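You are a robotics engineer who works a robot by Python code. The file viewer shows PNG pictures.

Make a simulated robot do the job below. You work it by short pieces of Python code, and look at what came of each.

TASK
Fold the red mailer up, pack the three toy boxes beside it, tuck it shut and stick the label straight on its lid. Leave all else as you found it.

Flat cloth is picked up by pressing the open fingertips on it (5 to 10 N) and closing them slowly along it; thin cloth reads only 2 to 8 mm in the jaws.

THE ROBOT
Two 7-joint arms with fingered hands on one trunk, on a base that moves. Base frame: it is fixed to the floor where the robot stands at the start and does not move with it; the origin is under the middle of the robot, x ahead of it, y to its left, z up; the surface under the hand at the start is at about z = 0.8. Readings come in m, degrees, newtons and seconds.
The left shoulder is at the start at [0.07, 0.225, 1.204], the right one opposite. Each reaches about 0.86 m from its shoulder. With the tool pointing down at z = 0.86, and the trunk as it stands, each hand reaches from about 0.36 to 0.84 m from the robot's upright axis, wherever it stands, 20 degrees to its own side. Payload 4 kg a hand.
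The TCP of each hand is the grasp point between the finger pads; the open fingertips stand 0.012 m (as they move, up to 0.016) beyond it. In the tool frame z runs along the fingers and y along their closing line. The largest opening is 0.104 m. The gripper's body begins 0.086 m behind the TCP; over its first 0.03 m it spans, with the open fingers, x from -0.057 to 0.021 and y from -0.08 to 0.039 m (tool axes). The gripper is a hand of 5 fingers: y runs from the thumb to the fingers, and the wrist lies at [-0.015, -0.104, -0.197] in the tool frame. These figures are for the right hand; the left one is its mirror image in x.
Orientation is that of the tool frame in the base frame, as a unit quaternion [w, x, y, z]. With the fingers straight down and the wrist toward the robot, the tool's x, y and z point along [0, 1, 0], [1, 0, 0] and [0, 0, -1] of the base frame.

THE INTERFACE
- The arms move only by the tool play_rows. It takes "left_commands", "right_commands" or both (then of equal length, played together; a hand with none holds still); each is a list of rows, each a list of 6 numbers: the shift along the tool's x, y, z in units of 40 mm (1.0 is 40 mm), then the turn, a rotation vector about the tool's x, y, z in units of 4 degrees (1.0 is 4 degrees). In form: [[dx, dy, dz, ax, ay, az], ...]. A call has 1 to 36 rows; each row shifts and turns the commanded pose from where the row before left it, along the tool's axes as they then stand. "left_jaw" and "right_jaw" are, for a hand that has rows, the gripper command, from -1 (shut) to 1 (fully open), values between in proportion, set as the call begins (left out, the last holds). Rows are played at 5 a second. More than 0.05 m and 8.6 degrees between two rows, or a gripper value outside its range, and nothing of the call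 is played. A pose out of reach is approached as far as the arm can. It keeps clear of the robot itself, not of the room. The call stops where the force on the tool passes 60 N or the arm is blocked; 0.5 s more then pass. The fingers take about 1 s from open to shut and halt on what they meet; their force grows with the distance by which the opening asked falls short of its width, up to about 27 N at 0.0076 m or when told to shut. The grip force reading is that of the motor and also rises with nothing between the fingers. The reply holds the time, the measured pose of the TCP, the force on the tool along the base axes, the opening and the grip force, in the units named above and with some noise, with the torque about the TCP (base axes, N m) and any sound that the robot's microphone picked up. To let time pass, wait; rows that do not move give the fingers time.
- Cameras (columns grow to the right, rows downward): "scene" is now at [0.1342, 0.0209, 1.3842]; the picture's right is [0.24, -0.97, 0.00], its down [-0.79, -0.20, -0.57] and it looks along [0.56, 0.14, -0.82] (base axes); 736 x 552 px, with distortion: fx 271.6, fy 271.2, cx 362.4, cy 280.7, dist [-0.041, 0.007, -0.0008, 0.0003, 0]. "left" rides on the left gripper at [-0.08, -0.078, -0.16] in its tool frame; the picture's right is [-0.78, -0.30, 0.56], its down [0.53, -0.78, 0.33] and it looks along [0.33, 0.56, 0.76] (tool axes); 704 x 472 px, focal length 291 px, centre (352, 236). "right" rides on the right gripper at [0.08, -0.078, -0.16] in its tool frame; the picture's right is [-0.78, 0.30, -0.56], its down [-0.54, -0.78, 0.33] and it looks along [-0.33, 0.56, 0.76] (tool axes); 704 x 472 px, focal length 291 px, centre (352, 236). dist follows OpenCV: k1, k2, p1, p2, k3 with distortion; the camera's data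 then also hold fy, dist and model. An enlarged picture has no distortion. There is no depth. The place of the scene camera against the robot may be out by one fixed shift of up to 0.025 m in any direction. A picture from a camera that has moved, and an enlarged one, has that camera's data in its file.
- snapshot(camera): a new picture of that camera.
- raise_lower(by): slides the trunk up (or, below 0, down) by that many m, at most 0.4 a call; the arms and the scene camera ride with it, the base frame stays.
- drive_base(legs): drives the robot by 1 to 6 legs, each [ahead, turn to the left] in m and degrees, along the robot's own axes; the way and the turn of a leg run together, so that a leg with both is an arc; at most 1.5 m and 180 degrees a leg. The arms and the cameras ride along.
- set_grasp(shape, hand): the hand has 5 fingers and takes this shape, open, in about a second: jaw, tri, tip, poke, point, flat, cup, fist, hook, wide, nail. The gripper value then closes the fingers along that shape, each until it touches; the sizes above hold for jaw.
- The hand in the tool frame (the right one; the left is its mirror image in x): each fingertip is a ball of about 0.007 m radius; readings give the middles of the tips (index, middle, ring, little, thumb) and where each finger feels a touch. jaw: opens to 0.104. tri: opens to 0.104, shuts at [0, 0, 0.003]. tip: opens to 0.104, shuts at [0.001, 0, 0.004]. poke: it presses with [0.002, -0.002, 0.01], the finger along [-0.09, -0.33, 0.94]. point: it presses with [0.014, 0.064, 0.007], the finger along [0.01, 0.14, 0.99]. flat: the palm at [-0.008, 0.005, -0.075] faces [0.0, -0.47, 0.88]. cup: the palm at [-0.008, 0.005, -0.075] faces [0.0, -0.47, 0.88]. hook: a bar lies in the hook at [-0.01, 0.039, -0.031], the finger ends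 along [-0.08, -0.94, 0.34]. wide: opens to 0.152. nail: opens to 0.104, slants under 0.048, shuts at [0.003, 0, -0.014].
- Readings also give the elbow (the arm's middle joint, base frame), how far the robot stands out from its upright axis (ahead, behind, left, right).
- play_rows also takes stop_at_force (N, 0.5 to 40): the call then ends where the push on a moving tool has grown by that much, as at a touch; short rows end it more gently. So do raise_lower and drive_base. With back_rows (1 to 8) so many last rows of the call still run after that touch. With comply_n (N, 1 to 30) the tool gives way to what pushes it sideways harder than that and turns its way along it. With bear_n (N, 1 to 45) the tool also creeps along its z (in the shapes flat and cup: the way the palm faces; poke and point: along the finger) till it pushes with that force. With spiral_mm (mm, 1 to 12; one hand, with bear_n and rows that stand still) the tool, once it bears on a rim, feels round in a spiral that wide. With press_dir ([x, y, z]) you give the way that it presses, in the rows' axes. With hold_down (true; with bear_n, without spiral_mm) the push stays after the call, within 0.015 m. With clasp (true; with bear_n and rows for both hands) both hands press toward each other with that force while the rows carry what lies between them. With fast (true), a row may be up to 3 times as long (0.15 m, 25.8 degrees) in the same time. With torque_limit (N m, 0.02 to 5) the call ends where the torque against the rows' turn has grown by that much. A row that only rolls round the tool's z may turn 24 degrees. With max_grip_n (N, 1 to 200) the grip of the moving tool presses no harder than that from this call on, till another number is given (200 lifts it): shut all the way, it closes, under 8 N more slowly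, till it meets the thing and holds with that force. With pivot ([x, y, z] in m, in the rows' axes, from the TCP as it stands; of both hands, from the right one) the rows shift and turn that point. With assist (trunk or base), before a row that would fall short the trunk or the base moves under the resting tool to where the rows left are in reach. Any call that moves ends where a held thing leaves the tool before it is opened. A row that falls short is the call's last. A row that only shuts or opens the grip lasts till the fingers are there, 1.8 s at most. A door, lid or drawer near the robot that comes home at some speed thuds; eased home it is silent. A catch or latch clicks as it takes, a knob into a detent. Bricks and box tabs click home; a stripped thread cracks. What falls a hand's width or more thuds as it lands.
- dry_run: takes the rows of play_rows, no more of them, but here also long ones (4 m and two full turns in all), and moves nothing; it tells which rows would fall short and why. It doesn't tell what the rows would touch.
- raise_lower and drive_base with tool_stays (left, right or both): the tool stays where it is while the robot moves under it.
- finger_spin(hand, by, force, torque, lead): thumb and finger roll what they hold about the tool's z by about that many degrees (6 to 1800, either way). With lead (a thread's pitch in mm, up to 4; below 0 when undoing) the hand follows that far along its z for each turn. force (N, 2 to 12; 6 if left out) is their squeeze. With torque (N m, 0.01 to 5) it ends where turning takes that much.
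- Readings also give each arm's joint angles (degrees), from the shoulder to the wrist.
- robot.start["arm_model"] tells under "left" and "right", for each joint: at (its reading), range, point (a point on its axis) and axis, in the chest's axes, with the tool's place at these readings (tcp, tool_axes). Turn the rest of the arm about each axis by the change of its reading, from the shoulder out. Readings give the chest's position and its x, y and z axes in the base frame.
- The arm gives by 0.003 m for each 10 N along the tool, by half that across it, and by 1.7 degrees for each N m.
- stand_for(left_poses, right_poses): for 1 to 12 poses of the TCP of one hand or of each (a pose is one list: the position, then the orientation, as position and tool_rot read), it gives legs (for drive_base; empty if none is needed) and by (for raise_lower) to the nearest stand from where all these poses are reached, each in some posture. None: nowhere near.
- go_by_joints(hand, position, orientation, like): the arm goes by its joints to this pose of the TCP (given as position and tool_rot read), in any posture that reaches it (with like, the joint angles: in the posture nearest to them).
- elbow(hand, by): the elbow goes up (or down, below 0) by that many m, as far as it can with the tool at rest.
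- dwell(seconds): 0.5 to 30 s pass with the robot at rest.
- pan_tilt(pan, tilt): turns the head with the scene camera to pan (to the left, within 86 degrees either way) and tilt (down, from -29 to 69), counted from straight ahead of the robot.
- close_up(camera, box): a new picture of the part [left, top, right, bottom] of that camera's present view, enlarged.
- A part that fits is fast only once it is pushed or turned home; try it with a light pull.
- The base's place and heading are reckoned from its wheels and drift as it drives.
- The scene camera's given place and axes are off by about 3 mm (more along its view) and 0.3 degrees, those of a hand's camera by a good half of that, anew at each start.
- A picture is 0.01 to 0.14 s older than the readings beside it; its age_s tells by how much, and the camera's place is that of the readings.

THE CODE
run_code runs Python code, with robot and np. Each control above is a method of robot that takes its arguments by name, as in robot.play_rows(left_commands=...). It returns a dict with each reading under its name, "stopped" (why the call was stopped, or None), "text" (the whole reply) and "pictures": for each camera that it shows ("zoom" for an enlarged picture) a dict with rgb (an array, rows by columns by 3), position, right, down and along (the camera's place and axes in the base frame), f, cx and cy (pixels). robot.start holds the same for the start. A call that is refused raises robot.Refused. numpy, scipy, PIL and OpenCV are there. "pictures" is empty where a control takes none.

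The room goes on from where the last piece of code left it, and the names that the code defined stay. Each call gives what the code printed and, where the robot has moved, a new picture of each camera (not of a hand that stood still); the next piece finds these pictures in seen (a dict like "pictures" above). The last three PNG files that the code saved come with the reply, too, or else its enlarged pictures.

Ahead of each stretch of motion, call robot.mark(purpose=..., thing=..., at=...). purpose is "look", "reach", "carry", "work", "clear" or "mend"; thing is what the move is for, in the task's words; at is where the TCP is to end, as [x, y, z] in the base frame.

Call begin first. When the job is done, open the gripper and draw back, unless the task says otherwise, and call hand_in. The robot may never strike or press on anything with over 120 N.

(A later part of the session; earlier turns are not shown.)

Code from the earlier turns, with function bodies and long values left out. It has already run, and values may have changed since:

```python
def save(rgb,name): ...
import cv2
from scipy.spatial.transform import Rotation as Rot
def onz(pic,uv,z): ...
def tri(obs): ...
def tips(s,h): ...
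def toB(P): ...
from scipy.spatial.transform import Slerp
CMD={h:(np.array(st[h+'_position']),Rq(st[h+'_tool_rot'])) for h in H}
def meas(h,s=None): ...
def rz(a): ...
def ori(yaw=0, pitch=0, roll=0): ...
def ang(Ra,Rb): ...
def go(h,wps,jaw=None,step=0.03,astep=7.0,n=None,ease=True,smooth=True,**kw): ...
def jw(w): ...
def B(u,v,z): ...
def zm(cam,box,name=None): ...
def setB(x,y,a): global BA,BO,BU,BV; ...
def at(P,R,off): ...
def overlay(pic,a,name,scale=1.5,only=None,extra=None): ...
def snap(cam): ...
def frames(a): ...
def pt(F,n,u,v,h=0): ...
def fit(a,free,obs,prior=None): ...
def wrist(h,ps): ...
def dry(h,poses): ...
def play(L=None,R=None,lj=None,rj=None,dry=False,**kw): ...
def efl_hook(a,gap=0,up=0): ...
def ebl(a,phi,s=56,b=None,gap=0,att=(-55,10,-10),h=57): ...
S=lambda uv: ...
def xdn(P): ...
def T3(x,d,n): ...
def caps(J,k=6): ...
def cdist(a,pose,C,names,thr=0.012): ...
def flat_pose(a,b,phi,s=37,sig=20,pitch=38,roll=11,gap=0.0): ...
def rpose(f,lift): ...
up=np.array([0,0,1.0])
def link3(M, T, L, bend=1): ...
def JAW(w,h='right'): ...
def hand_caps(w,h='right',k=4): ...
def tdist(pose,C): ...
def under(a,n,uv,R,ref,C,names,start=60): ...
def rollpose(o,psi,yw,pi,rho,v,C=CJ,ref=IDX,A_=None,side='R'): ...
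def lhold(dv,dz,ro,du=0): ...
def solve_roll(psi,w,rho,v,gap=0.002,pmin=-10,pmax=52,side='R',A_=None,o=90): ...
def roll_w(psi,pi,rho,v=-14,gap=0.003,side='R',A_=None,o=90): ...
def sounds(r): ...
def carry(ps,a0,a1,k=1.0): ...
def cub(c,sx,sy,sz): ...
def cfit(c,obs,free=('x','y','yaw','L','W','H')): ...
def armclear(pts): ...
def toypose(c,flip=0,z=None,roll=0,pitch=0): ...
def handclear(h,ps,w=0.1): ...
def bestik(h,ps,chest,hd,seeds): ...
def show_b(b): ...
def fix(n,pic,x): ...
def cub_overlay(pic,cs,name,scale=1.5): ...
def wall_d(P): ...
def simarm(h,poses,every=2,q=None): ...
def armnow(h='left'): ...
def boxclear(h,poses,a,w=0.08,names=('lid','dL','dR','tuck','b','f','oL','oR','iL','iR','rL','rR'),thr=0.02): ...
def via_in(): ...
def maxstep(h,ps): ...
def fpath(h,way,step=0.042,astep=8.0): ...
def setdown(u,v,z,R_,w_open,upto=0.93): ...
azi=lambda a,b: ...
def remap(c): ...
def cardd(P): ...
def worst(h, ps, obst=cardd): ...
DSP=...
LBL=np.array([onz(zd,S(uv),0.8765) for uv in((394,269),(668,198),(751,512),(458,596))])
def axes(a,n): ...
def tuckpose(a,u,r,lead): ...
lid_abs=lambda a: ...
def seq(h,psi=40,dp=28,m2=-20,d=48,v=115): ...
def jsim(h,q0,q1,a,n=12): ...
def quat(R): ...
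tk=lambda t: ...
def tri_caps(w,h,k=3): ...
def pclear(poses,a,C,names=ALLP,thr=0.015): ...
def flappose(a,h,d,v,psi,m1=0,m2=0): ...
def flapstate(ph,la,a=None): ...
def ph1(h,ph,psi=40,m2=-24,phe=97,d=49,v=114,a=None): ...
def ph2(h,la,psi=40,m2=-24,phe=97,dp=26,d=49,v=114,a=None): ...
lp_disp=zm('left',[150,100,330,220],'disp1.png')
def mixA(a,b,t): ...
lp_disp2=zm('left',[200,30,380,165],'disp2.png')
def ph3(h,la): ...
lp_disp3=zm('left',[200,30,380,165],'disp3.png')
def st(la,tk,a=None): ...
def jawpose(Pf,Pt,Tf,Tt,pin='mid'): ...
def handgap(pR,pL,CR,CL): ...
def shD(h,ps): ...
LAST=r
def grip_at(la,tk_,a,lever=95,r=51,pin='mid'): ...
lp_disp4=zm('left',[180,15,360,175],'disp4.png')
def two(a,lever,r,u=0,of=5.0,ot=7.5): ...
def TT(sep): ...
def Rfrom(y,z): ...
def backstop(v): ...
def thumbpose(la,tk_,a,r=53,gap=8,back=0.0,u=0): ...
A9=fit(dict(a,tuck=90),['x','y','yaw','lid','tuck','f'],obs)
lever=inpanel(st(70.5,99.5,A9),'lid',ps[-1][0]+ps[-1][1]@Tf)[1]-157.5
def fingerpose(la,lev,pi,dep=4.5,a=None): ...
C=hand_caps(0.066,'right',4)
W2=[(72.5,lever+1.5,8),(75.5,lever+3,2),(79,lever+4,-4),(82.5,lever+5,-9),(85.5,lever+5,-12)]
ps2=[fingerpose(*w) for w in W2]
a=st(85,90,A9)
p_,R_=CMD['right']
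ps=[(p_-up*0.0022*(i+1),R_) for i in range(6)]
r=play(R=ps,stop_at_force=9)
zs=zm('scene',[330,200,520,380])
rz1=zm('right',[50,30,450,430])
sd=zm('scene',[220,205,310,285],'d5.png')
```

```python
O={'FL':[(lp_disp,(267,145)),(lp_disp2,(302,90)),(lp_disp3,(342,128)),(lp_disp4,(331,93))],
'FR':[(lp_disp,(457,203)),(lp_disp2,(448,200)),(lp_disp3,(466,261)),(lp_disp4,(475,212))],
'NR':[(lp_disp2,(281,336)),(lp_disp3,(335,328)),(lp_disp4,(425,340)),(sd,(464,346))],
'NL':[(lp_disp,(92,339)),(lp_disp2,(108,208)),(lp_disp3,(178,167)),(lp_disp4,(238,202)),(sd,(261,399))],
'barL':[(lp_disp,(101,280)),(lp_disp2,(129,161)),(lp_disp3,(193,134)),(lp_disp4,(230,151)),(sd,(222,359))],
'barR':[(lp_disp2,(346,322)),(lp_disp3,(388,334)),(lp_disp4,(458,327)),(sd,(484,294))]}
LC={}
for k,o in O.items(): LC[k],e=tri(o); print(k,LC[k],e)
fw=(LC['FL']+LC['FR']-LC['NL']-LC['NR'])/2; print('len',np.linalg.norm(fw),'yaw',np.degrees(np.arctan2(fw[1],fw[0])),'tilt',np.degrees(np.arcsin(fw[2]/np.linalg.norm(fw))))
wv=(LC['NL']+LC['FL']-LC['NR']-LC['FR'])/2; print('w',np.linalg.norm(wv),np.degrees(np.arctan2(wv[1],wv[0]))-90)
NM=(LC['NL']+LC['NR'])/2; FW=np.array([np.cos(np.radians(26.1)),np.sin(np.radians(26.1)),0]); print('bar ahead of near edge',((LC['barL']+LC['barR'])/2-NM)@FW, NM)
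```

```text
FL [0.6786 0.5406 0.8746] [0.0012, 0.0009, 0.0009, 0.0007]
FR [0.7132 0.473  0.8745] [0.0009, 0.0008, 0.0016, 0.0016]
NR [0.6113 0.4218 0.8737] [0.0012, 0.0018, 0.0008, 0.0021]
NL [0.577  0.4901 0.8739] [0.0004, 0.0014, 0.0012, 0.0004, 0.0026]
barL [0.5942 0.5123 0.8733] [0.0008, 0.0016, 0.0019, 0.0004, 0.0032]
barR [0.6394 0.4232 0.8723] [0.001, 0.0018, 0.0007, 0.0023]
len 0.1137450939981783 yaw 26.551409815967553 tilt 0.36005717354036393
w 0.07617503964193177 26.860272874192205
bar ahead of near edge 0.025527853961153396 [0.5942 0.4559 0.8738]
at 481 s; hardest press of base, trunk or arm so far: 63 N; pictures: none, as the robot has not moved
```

```python
LY=26.6; FW=np.array([np.cos(np.radians(LY)),np.sin(np.radians(LY)),0]); NM=np.array([0.5942,0.4559,0.8742])
RLB=ori(LY,65); PIN=at(NM+0.013*FW,RLB,np.array([0,-0.001,0.003])); PRE=(PIN[0]-0.045*FW,RLB)
pL,RL=CMD['left']; sl=Slerp([0,1],Rot.from_matrix([RL,RLB])); print(ang(RL,RLB))
wayL=[(B(-0.06,0.175,0.90),RL),(B(-0.2,0.15,0.94),sl(0.25).as_matrix()),(np.array([0.565,0.345,0.935]),sl(0.65).as_matrix()),(PRE[0]-0.008*FW+0.012*up,sl(0.95).as_matrix()),PRE]
pl=fpath('left',wayL,0.042,7.8); Ac=st(90,88,A9)
def dspd(P):
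    l=rz(-DSP['yaw'])@(np.asarray(P)-np.array([DSP['x'],DSP['y'],0.8006+DSP['H']/2])); e=np.abs(l)-np.array([DSP['L'],DSP['W'],DSP['H']])/2; return np.linalg.norm(np.maximum(e,0))
def lbld(P):
    l=rz(-LY)@(np.asarray(P)-NM-0.057*FW); e=np.abs(l)-np.array([0.057,0.038,0]); return np.linalg.norm(np.maximum(e,0))
for w in(0.1,0.03):
    C=tri_caps(w,'left'); print(w,pclear(pl[1:],Ac,C,thr=0.015),'disp',[round(min(dspd(p_[0]+p_[1]@c)-r_ for _,c,r_ in C),3) for p_ in (pl+[PIN])[8:]],'lbl',[round(min(lbld(p_[0]+p_[1]@c)-r_ for _,c,r_ in C),3) for p_ in (pl+[PIN])[8:]],'low',round(min((p_[0]+p_[1]@c)[2]-r_ for _,c,r_ in C for p_ in pl),3))
print(len(pl),[shD('left',p_) for p_ in pl[::2]],[worst('left',p_)[0] for p_ in pl[::2]],dry('left',pl+[PIN]))
pR,RR_=CMD['right']; WAIT=(B(0.125,0.025,0.945),ori(BA,0))
pr=fpath('right',[(pR+up*0.025,RR_),(B(0.06,-0.01,0.945),ori(BA,-5)),WAIT],0.03,6); print(len(pr),dry('right',pr))
simarm('left',pl+[PIN],4)
```

```text
100.33308387822557
0.1 {} disp [np.float64(0.117), np.float64(0.12), np.float64(0.111), np.float64(0.105), np.float64(0.098), np.float64(0.088), np.float64(0.077), np.float64(0.068), np.float64(0.06), np.float64(0.039)] lbl [np.float64(0.118), np.float64(0.108), np.float64(0.109), np.float64(0.097), np.float64(0.085), np.float64(0.075), np.float64(0.064), np.float64(0.053), np.float64(0.046), np.float64(0.022)] low 0.815
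0.03 {} disp [np.float64(0.117), np.float64(0.116), np.float64(0.111), np.float64(0.105), np.float64(0.094), np.float64(0.082), np.float64(0.069), np.float64(0.061), np.float64(0.053), np.float64(0.017)] lbl [np.float64(0.118), np.float64(0.108), np.float64(0.1), np.float64(0.087), np.float64(0.071), np.float64(0.057), np.float64(0.043), np.float64(0.032), np.float64(0.023), np.float64(0.011)] low 0.815
17 [0.552, 0.551, 0.493, 0.447, 0.365, 0.306, 0.321, 0.376, 0.427] [0.285, 0.267, 0.248, 0.248, 0.274, 0.289, 0.274, 0.257, 0.25] every row is in reach
8 every row is in reach
0 0 [  81   18 -121   69   45    1  107] elbow [0.47 0.41 1.18] card 0.315 hand [0.449, 0.284]
4 0 [  77   43 -101   87   49  -18   82] elbow [0.43 0.54 1.17] card 0.258 hand [0.346, 0.25]
8 0 [ 53  61 -82 118  -5 -52 108] elbow [0.33 0.63 1.13] card 0.275 hand [0.329, 0.325]
12 0 [ 12  60 -61 127 -47 -81 107] elbow [0.24 0.64 1.06] card 0.316 hand [0.261, 0.42]
16 0 [ -7  40 -40 104 -80 -81 110] elbow [0.17 0.57 0.98] card 0.316 hand [0.209, 0.431]
17 0 [ -6  36 -31  99 -81 -72 111] elbow [0.17 0.56 0.96] card 0.291 hand [0.185, 0.391]
at 483 s; hardest press of base, trunk or arm so far: 63 N; pictures: scene
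```

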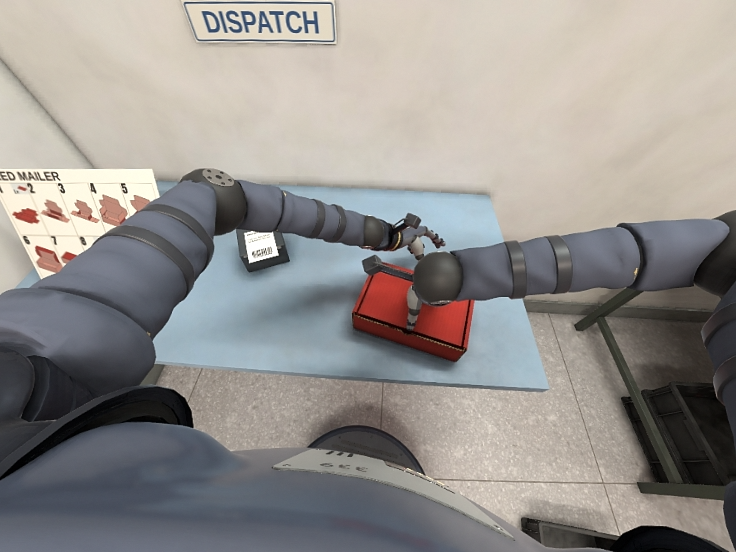

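```python
robot.mark(purpose='reach',thing='label on the dispenser',at=[float(x) for x in PIN[0]])
r=play(L=pl,R=pr,lj=jw(0.032))
print(r['left_fingertips'],r['left_elbow'])
zs=zm('scene',[330,220,520,400]); rp=snap('right'); lp=snap('left'); sd=zm('scene',[190,200,330,320])
for p_,n_ in((zs,'z.png'),(sd,'sd.png')): save(cv2.resize(np.ascontiguousarray(p_['rgb']).astype(np.uint8),None,fx=1.5,fy=1.5,interpolation=cv2.INTER_CUBIC),n_)
```

```text
t 487.1 stopped: None
  left [0.5655 0.4397 0.8736] err [ 2.  -0.8 -2.8] 0.4 F [-0.5, 0.4, -1.3] w 0.0323 g 0.0
  right [ 0.5078 -0.0656  0.9408] err [-2.3  1.1 -4.2] 1.1 F [0.9, -0.5, 1.0] w 0.0647 g 0.1
[[-0.0087, 0.0229, 0.004], [0.0096, 0.0233, 0.004], [0.0243, -0.0072, -0.0546], [0.036, -0.0081, -0.0608], [-0.0002, -0.0236, 0.0025]] [0.303, 0.5987, 1.0506]
at 487 s; hardest press of base, trunk or arm so far: 63 N; pictures: scene, right, left, z.png, sd.png
```

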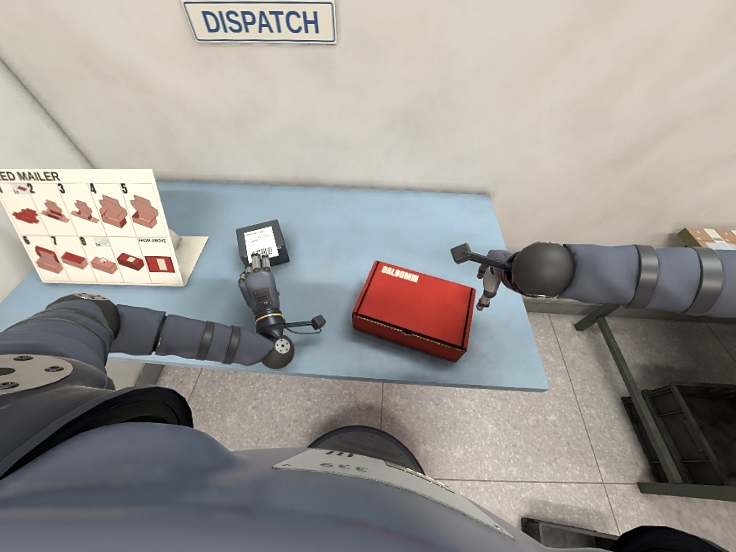

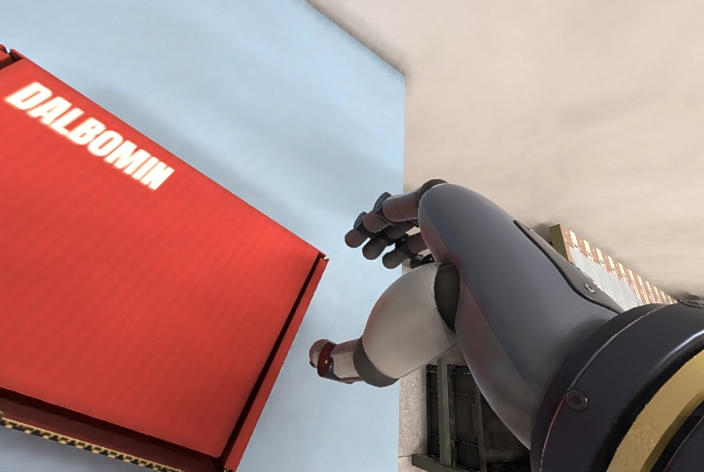

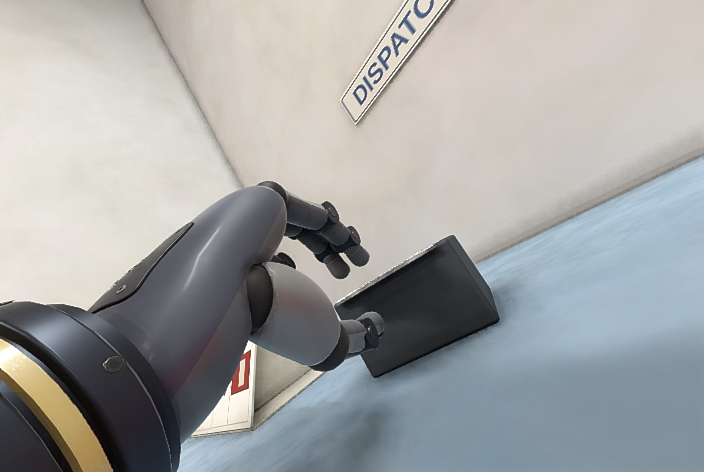

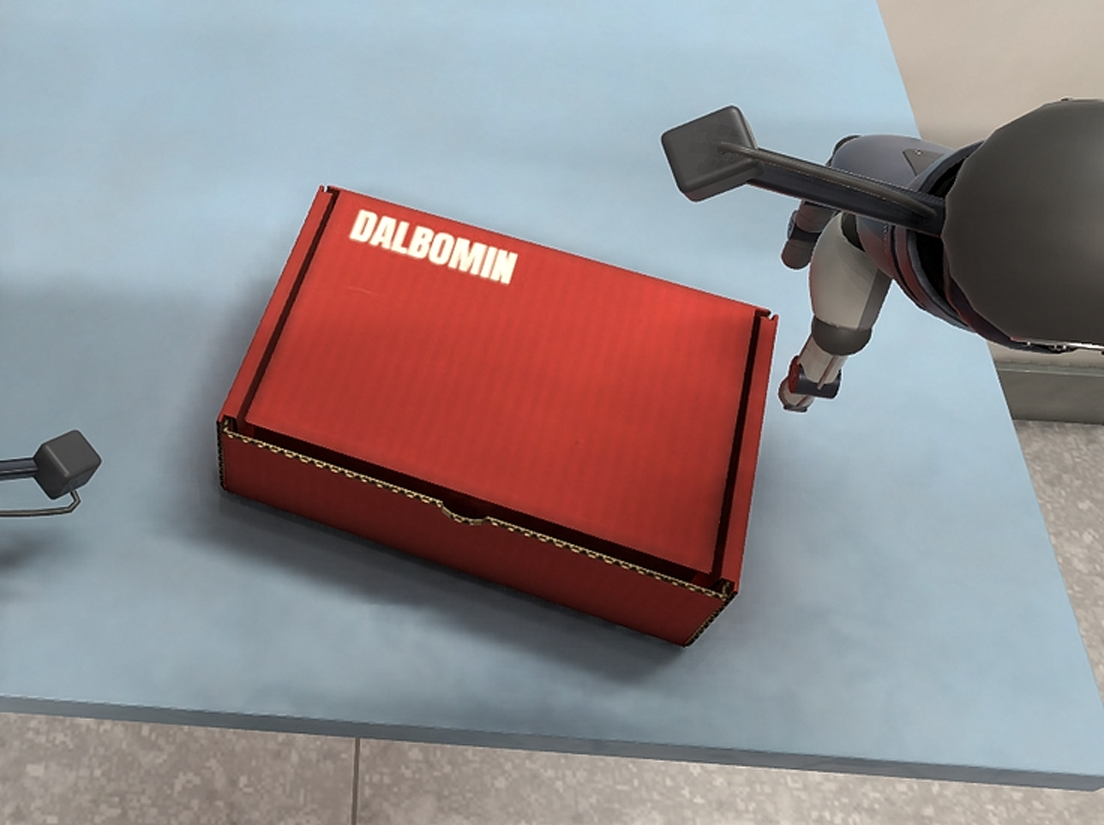

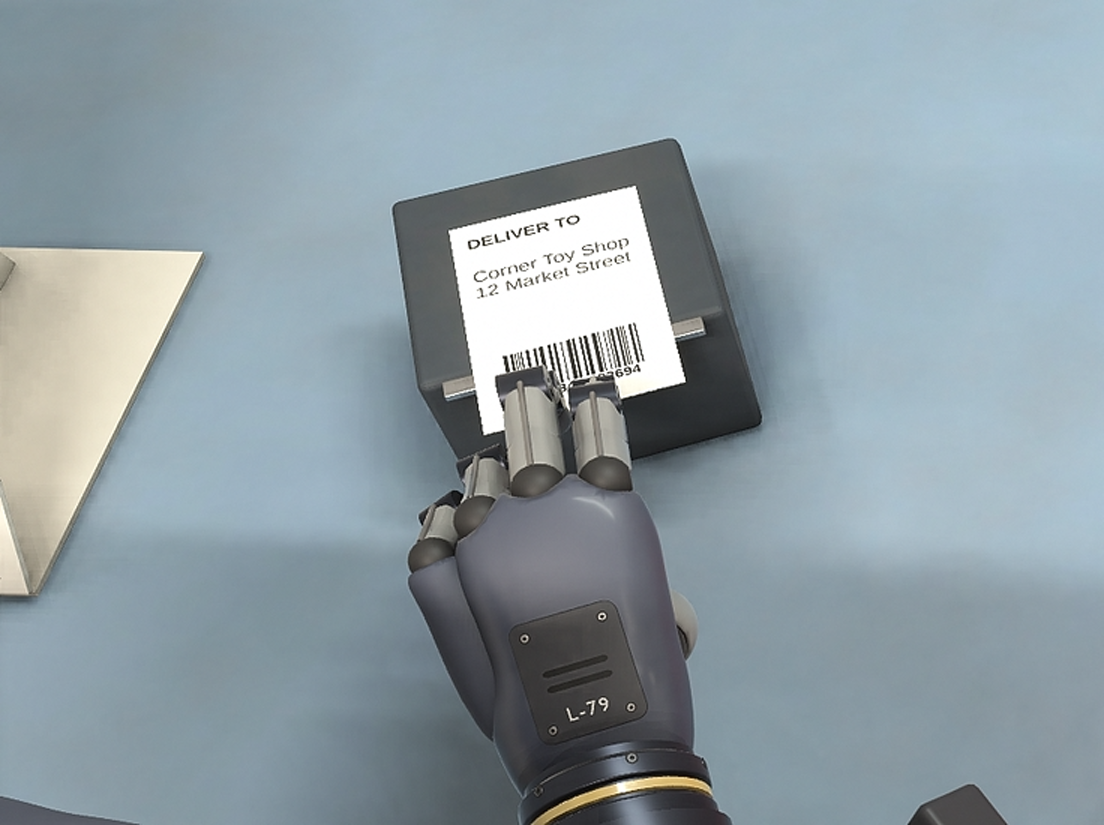

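```python
obs=[(zs,1.5,(342,193),('lid',-115,157.5)),(zs,1.5,(757,312),('lid',115,157.5)),(zs,1.5,(245,425),('lid',-115,312)),(zs,1.5,(713,575),('lid',115,312)),(zs,1.5,(224,432),('f',-123,-157.5)),(zs,1.5,(728,597),('f',123,-157.5)),(zs,1.5,(227,491),('f',-123,-79)),(zs,1.5,(685,645),('f',123,-79)),
(rp,1.0,(321,255),('lid',115,157.5)),(rp,1.0,(219,458),('lid',115,312)),(rp,1.0,(22,58),('lid',-115,157.5))]
A10=fit(st(90,88,A9),['x','y','yaw','lid','f','b'],obs); print(lid_abs(A10)); overlay(zs,A10,'z.png',only=['lid','f'])
robot.mark(purpose='reach',thing='label on the dispenser',at=[float(x) for x in PIN[0]])
r=go('left',[PIN],step=0.013)
r=LAST; print(np.round([rz(-LY)@(t-NM) for t in tips(r,'left')[[0,1,4]]],4))
lz=zm('left',[260,180,480,380],'lz.png')
```

```text
{'x': 0.5057, 'y': 0.0645, 'z': 0.8018, 'yaw': -14.1, 'f': 86.6, 'fR': 90, 'tx': 0, 'ty': 0, 'b': 87.5, 'oR': 90, 'lid': 95.6, 'dR': 90, 'bR': 90, 'fL': 90, 'bL': 90, 'rR': 85, 'iR': 95, 'oL': 90, 'rL': 85, 'iL': 95, 'dL': 90, 'tuck': 88}
[1.  3.5 2.  2.7 0.3 0.3 2.7 2.4 2.1 1.8 4. ]
93.07762888914428
t 488.5 stopped: None
  left [0.6054 0.459  0.8745] err [ 1.6 -1.7 -1.9] 0.4 F [0.0, 0.5, 0.3] w 0.0323 g 0.1
  right [ 0.5078 -0.0656  0.9408] err [-2.3  1.1 -4.2] 1.1 F [-0.1, -0.2, 0.3] w 0.0647 g 0.0
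[[ 0.0248 -0.011   0.0193]
 [ 0.025   0.0073  0.0196]
 [ 0.0036 -0.0025 -0.0221]]
at 488 s; hardest press of base, trunk or arm so far: 63 N; pictures: scene, left, z.png, lz.png
```

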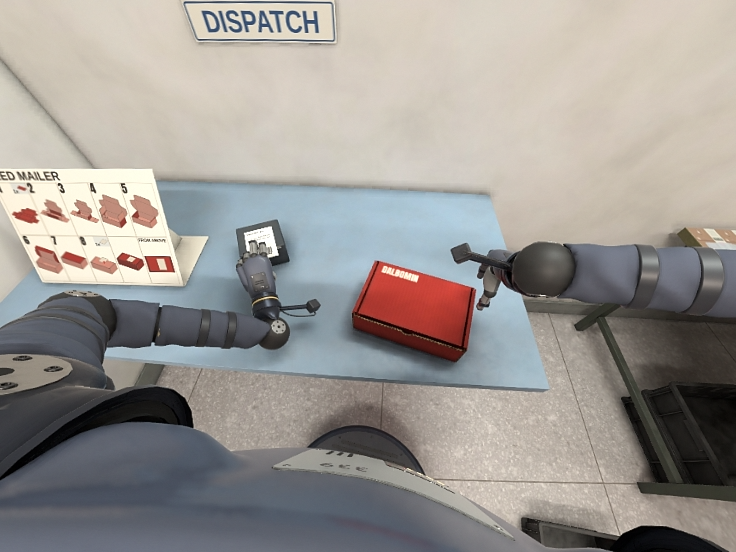

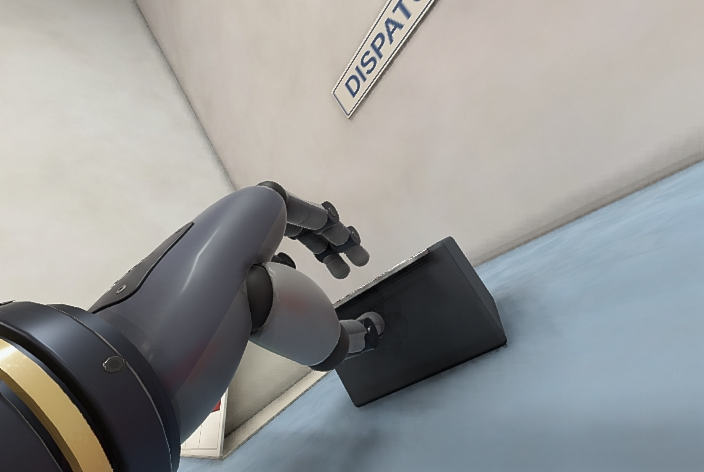

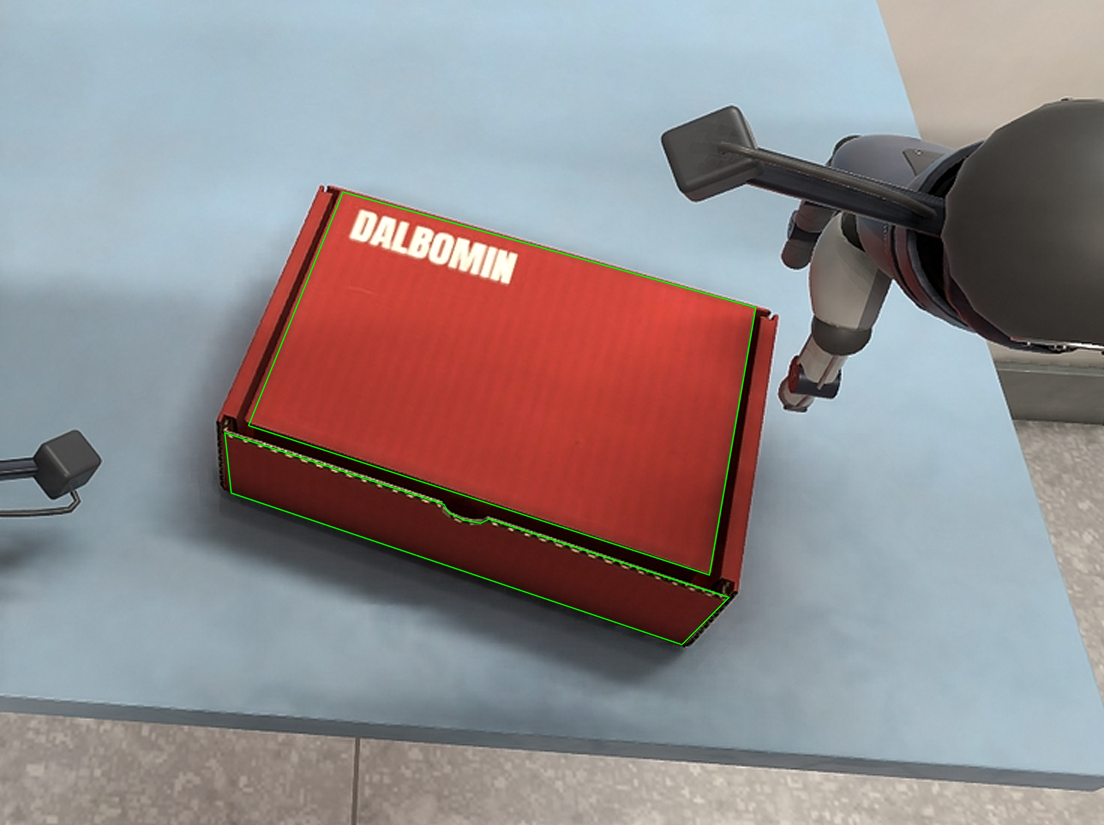

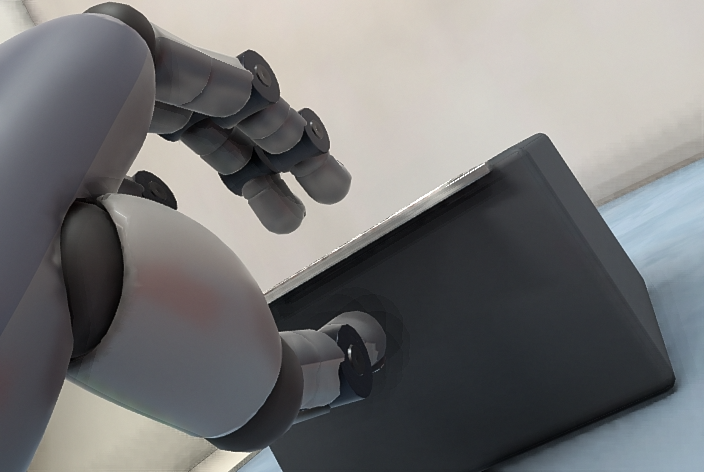

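```python
p_,R_=CMD['left']
r=play(L=[(p_+up*0.001,R_)]*2,lj=-1,max_grip_n=10)
r=play(L=[CMD['left']]) if r['left_grip_force']<5 else r
print(r['left_fingertips'],r['left_wrist_torque']); print(np.round([rz(-LY)@(t-NM) for t in tips(r,'left')[[0,1,4]]],4))
lz=zm('left',[260,180,480,380],'lz.png'); sd=zm('scene',[210,205,310,290],'sd.png')
```

```text
t 490.6 stopped: None
  left [0.6052 0.4598 0.8776] err [ 1.4 -0.9  0.2] 0.3 F [1.5, 0.3, 3.8] w 0.0 g 10.0
  right [ 0.5074 -0.0658  0.9409] err [-2.7  0.9 -4.1] 1.1 F [0.3, 0.5, 1.3] w 0.0647 g 0.0
  | left_touch: [[-0.0084, 0.0025, 0.0057], [0.0081, 0.0024, 0.0059], -, -, [-0.0009, -0.0018, -0.0032]]
[[-0.0086, 0.0058, 0.004], [0.0088, 0.0054, 0.0037], [0.0244, -0.0076, -0.0581], [0.0356, -0.0071, -0.064], [-0.0002, -0.0067, 0.0023]] [0.01, -0.06, 0.03]
[[ 0.0177 -0.01    0.007 ]
 [ 0.0172  0.0074  0.0067]
 [ 0.0108 -0.0017 -0.0036]]
at 491 s; hardest press of base, trunk or arm so far: 63 N; pictures: scene, left, lz.png, sd.png
```

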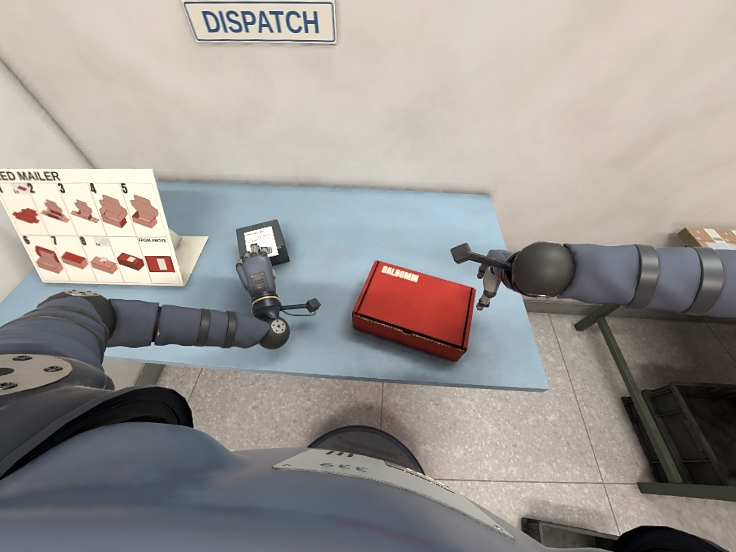

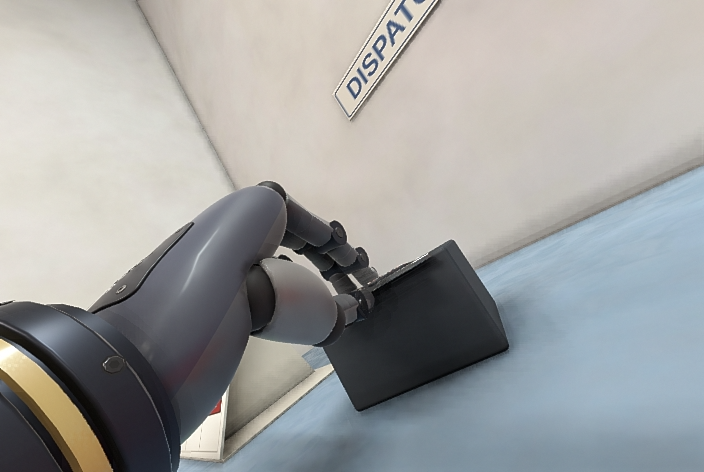

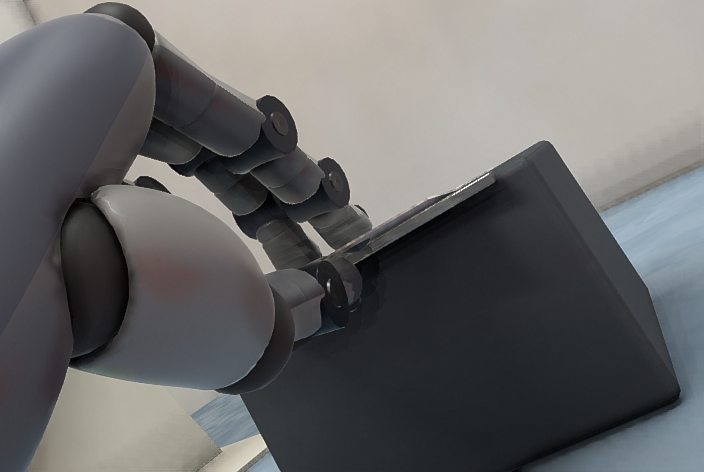

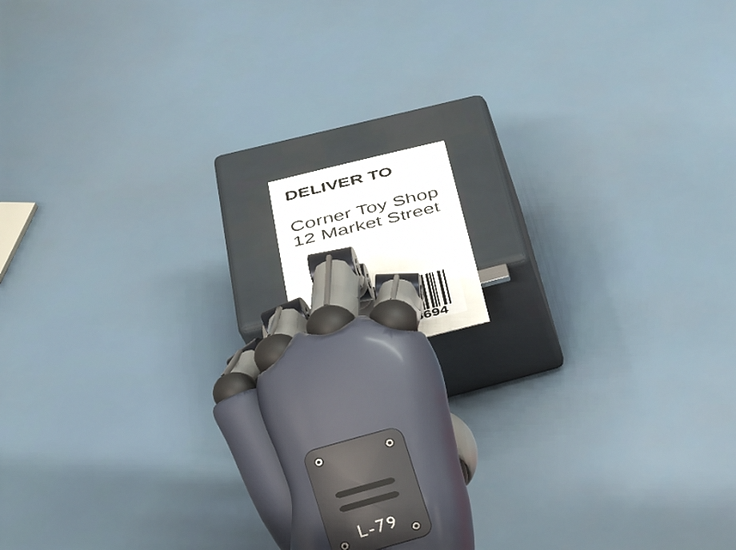

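```python
p_,R_=CMD['left']; c0=p_+R_@np.array([0,-0.001,0.003])
def peel(h_,b_,pi): return at(c0+up*h_-FW*b_,ori(LY,pi),np.array([0,-0.001,0.003]))
ps=[peel(*w) for w in((0.003,0.001,65.5),(0.007,0.003,66.5),(0.012,0.006,68),(0.018,0.010,69.5),(0.024,0.014,71),(0.030,0.018,72.5))]
print([round(wrist('left',q_)[2],3) for q_ in ps])
robot.mark(purpose='work',thing='peel the label off the dispenser',at=[float(x) for x in ps[-1][0]])
r=play(L=ps,stop_at_force=10)
print(r['left_fingertips'],r['left_wrist_torque'],sounds(r))
lz=zm('left',[260,150,560,420],'lz.png'); sd=zm('scene',[210,205,310,290],'sd.png')
```

```text
[np.float64(0.867), np.float64(0.867), np.float64(0.867), np.float64(0.867), np.float64(0.867), np.float64(0.867)]
t 492.4 stopped: None
  left [0.5895 0.4522 0.9061] err [ 2.1 -0.3 -1. ] 0.3 F [0.3, -0.7, -0.4] w 0.0 g 10.3
  right [ 0.5078 -0.0655  0.9408] err [-2.3  1.2 -4.2] 1.1 F [-0.6, 0.4, -0.8] w 0.0647 g 0.0
  | left_touch: [[-0.0093, -0.0014, 0.0042], [0.0087, 0.0006, 0.003], -, -, [0.0004, -0.0011, 0.0024]]
[[-0.0082, 0.004, 0.0046], [0.0081, 0.0049, 0.0036], [0.025, -0.0047, -0.0649], [0.0374, -0.0059, -0.0705], [-0.0002, -0.0067, 0.0023]] [-0.03, 0.01, -0.01] ['hardest press of base, trunk or arm so far: 63 N', 'stops so far: 1']
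at 492 s; hardest press of base, trunk or arm so far: 63 N; pictures: scene, left, lz.png, sd.png
```

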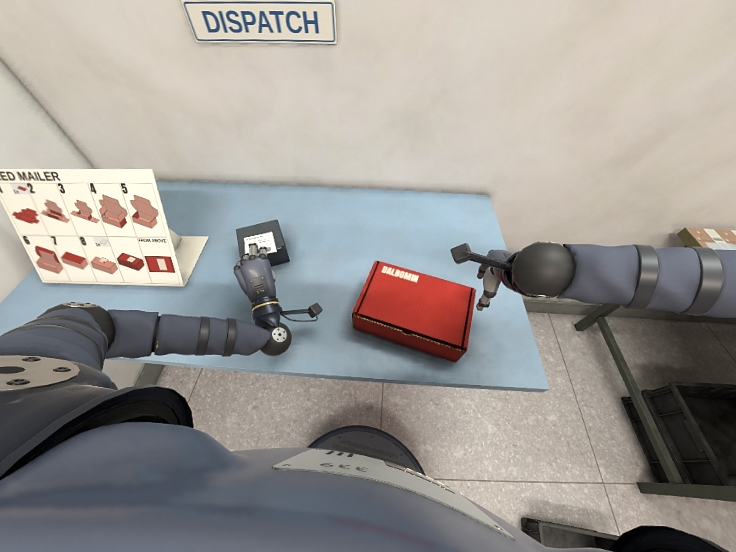

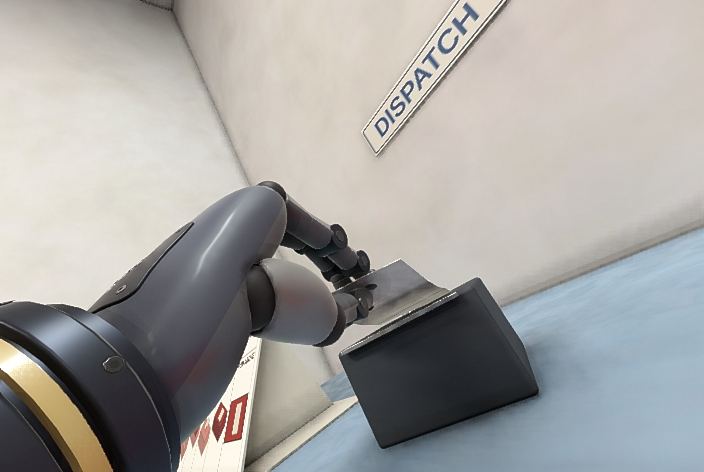

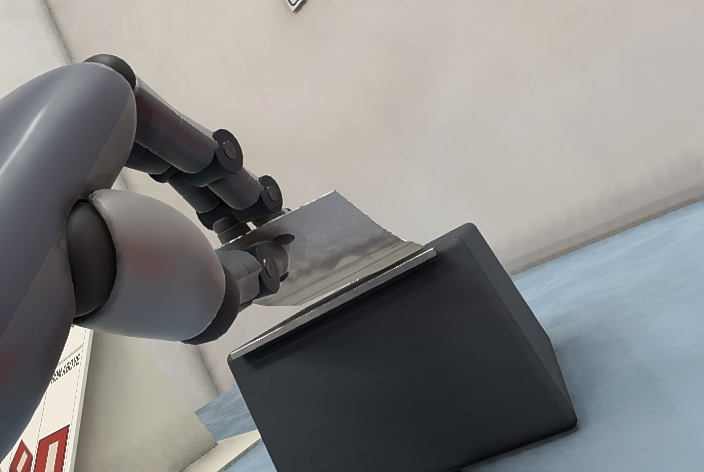

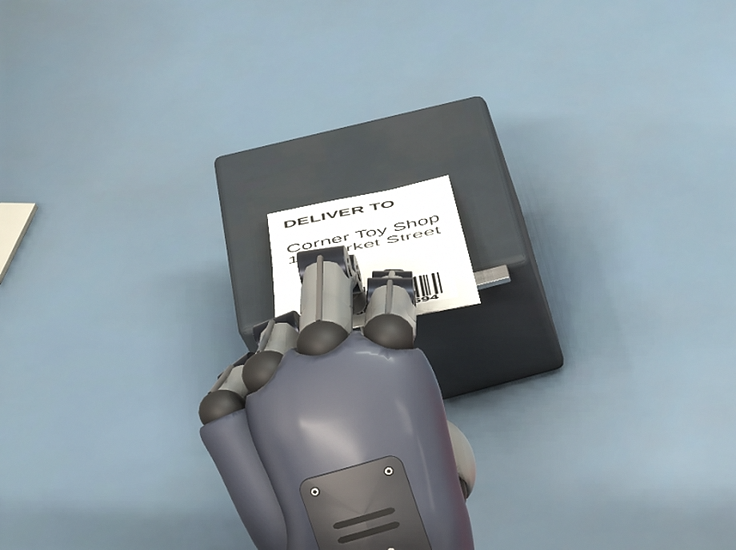

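```python
setB(A10['x'],A10['y'],A10['yaw']); PO=np.array([0,-0.001,0.003])
def lab(u,v,z,pi,dy=0): return at(B(u,v,z),ori(BA+dy,pi),PO)
HOV=lab(0,-0.05,0.985,78)
wayL=[peel(0.07,0.03,77),(at(np.array([0.545,0.39,0.985]),ori(18,78),PO)),(at(np.array([0.485,0.22,0.99]),ori(-2,78),PO)),HOV]
pl=fpath('left',wayL,0.03,6); print(len(pl),[shD('left',q_) for q_ in pl[::3]],pclear(pl,A10,tri_caps(0,'left'),thr=0.03))
print(min(handgap(CMD['right'],q_,hand_caps(0.066,'right',3),tri_caps(0,'left')) for q_ in pl))
d=dry('left',pl+[lab(0,-0.045,0.93,66),lab(0,-0.04,0.905,60)]); print(d)
assert d.startswith('every')
robot.mark(purpose='carry',thing='label to the lid of the red mailer',at=[float(x) for x in lab(0,-0.04,0.91,62)[0]])
r=play(L=pl+[pl[-1]]*2)
zs=zm('scene',[330,220,520,400]); rp=snap('right'); lp=snap('left'); lz=zm('left',[260,180,560,470])
for p_,n_ in((zs,'z.png'),(lz,'lz.png'),(rp,'r.png')): save(cv2.resize(np.ascontiguousarray(p_['rgb']).astype(np.uint8),None,fx=1.5,fy=1.5,interpolation=cv2.INTER_CUBIC),n_)
```

```text
17 [0.431, 0.375, 0.352, 0.35, 0.365, 0.393] {}
(0.068, 'cam', 'idx')
every row is in reach
t 496.4 stopped: None
  left [0.4554 0.0768 0.9873] err [ 0.8 -0.5  0.7] 0.5 F [1.0, -0.1, -0.4] w 0.0 g 9.7
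  right [ 0.5078 -0.0655  0.9408] err [-2.3  1.2 -4.2] 1.1 F [0.7, 0.2, -0.3] w 0.0647 g 0.1
  | left_mean force: [-0.08, -0.36, 0.25]
  | left_touch: [[-0.0081, -0.0011, 0.0038], [0.0083, 0.0001, 0.003], -, -, [-0.0006, -0.0009, 0.0029]]
  | right_mean force: [0.65, -0.07, -0.04]
at 496 s; hardest press of base, trunk or arm so far: 63 N; pictures: scene, left, z.png, lz.png, r.png
```

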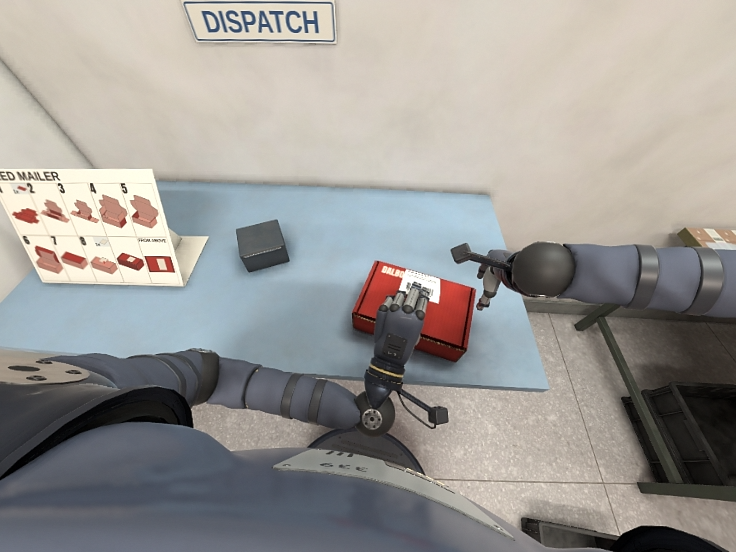

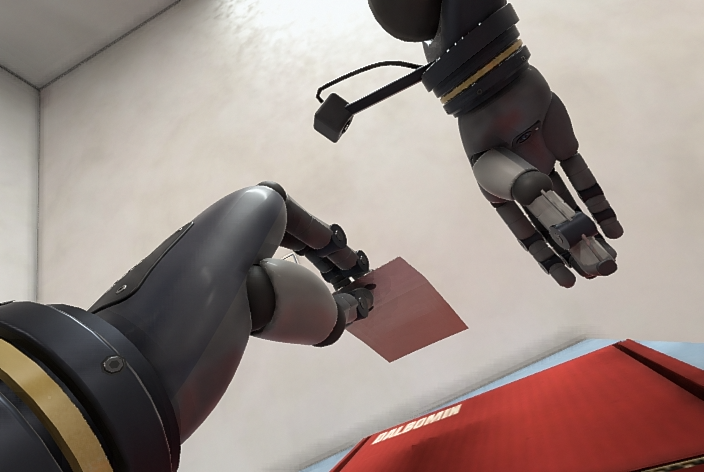

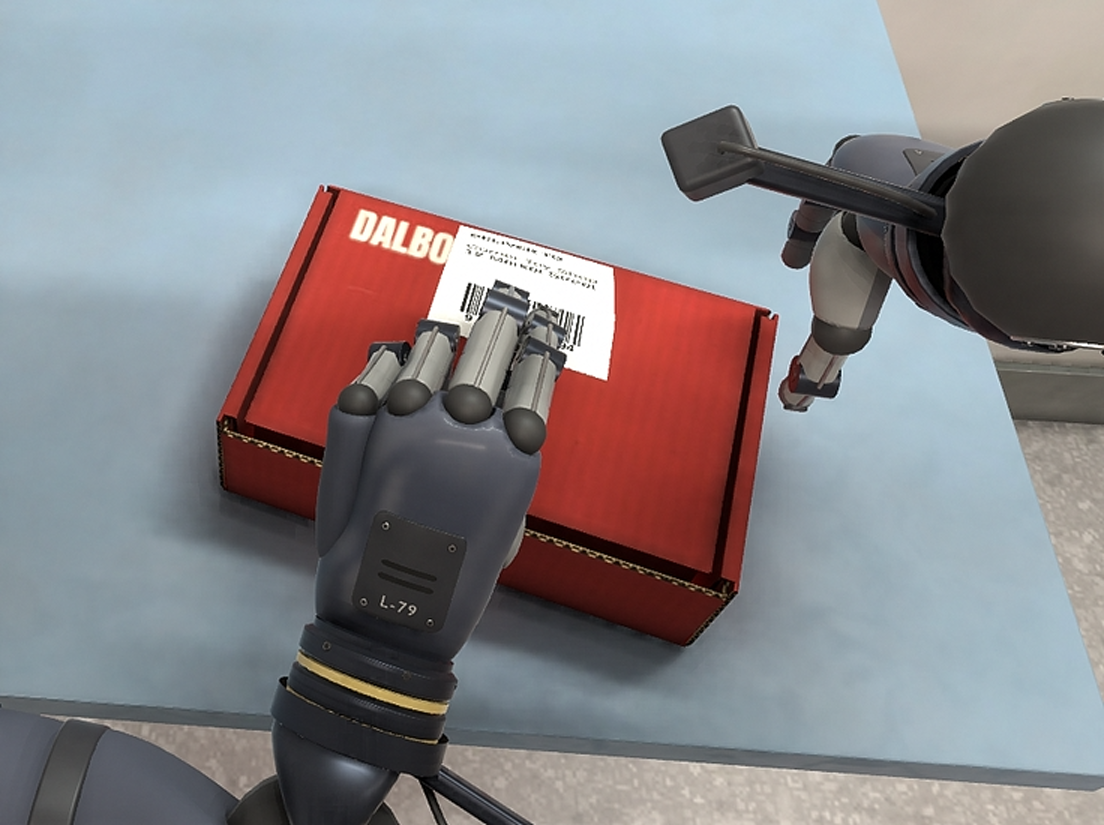

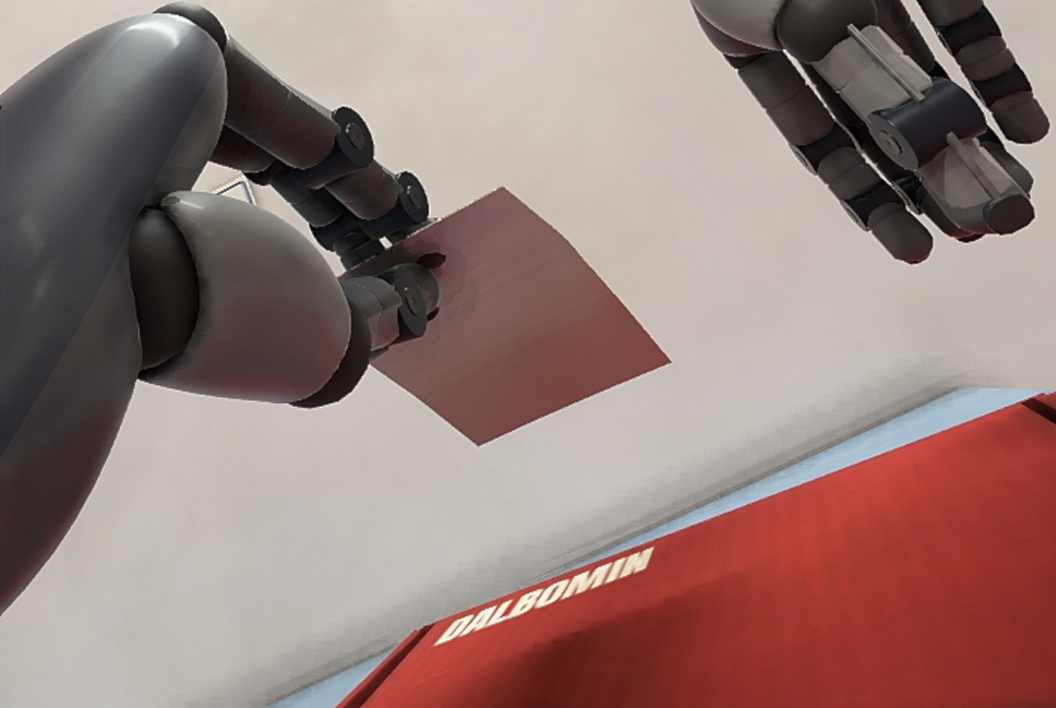

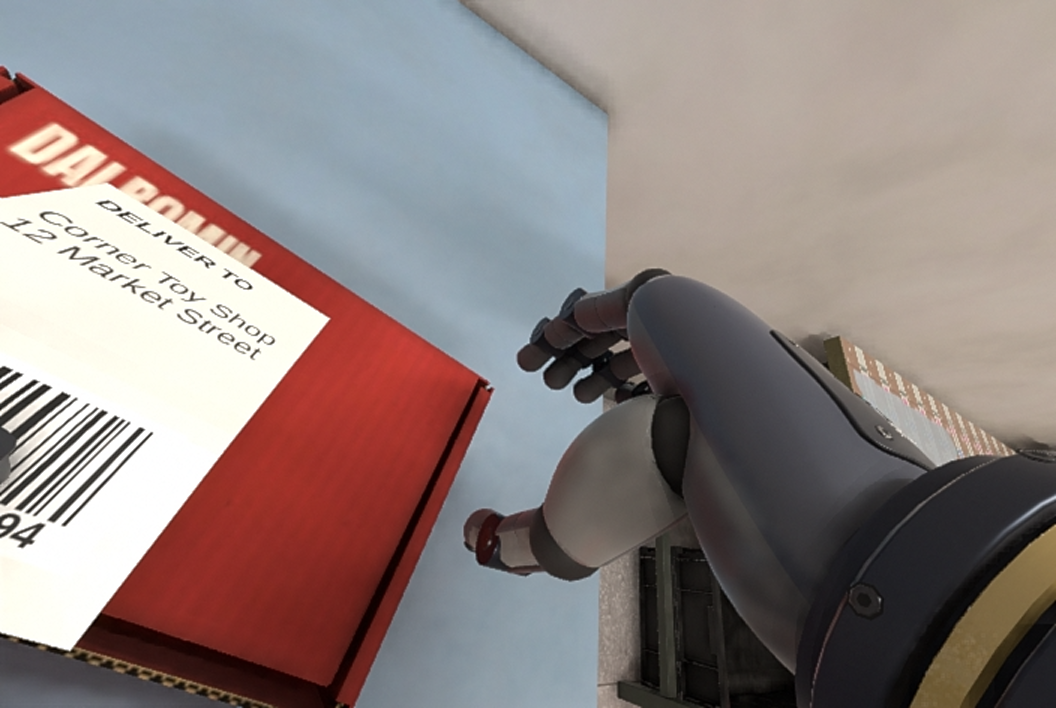

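```python
OL={'FL':[(zs,S((458,225))),(lz,S((478,446))),(rp,S((108,183)))],'FR':[(zs,S((613,267))),(lz,S((671,362))),(rp,S((329,319)))],'NR':[(zs,S((608,381))),(lz,S((502,187))),(rp,S((70,651)))]}
Q={}
for k,o in OL.items(): Q[k],e=tri(o); print(k,np.round(toB(Q[k]),4),e)
OD={'BL':[(zs,S((342,193))),(lz,S((433,626))),(rp,S((33,87)))],'BR':[(zs,S((757,312))),(lz,S((1036,398))),(rp,S((481,382)))],'FRl':[(zs,S((713,575))),(rp,S((328,687)))]}
D={}
for k,o in OD.items(): D[k],e=tri(o); print(k,np.round(toB(D[k]),4),e)
az=lambda v:np.degrees(np.arctan2(v[1],v[0]))
print('label far edge',az(Q['FL']-Q['FR'])-90,np.linalg.norm(Q['FL']-Q['FR']),'side',az(Q['FR']-Q['NR']),np.linalg.norm(Q['FR']-Q['NR']))
print('lid back edge',az(D['BL']-D['BR'])-90,'side',az(D['BR']-D['FRl']))
print('pinch',np.round(toB(meas('left')[0]+meas('left')[1]@PO),4),'hand yaw',az(-meas('left')[1][:,0])+90, az(meas('left')[1][:,2]))
# single-camera yaw of the lid edges in the scene picture
P_=[onz(zs,S(uv),z_) for uv,z_ in(((342,193),.882),((757,312),.882),((713,575),.875),((245,425),.875))]
print([round(az(v),2) for v in(rz(-90)@(P_[0]-P_[1]),rz(-90)@(P_[3]-P_[2]),P_[1]-P_[2],P_[0]-P_[3])],np.round([toB(p_) for p_ in P_],4))
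```

```text
FL [-0.0432  0.0376  0.9374] [0.0013, 0.0007, 0.0014]
FR [0.0335 0.0388 0.9361] [0.0009, 0.0002, 0.0008]
NR [ 0.0369 -0.0606  0.9897] [0.0017, 0.0013, 0.0017]
BL [-0.1166  0.0824  0.8804] [0.0018, 0.0018, 0.0019]
BR [0.1175 0.0813 0.8801] [0.0019, 0.0027, 0.0018]
FRl [ 0.1158 -0.0712  0.8706] [0.0011, 0.0011]
label far edge -13.198269018398321 0.07672023102296753 side -12.176087845319776 0.11298169584746756
lid back edge -14.387205981614116 side -14.78882973197849
pinch [ 0.0004 -0.0491  0.9857] hand yaw -14.52297940901741 -14.577643734597645
[np.float64(-14.56), np.float64(-13.92), np.float64(-14.05), np.float64(-14.59)] [[-0.1147  0.0797  0.882 ]
 [ 0.1157  0.078   0.882 ]
 [ 0.1159 -0.0731  0.875 ]
 [-0.1159 -0.074   0.875 ]]
at 496 s; hardest press of base, trunk or arm so far: 63 N; pictures: none, as the robot has not moved
```

```python
DY=-1.4; U0=0.0012
r=go('left',[lab(U0,-0.029,0.9385,78,DY)],step=0.012)
r=robot.dwell(seconds=0.5) if False else r
zs=zm('scene',[350,235,490,365]); rp=snap('right'); lz=zm('left',[260,180,560,470])
for p_,n_ in((zs,'z.png'),(lz,'lz.png'),(rp,'r.png')): save(cv2.resize(np.ascontiguousarray(p_['rgb']).astype(np.uint8),None,fx=1.5,fy=1.5,interpolation=cv2.INTER_CUBIC),n_)
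```

```text
t 497.9 stopped: None
  left [0.4764 0.0709 0.9422] err [ 1.7 -0.2  2.1] 0.7 F [0.0, -0.3, -0.1] w 0.0 g 10.1
  right [ 0.5077 -0.0656  0.9407] err [-2.4  1.1 -4.3] 1.1 F [0.4, -0.5, -0.2] w 0.0647 g 0.0
  | left_touch: [[-0.0087, -0.0014, 0.0031], [0.0089, -0.0005, 0.002], -, -, [0.0003, -0.0002, 0.0032]]
at 498 s; hardest press of base, trunk or arm so far: 63 N; pictures: scene, left, z.png, lz.png, r.png
```

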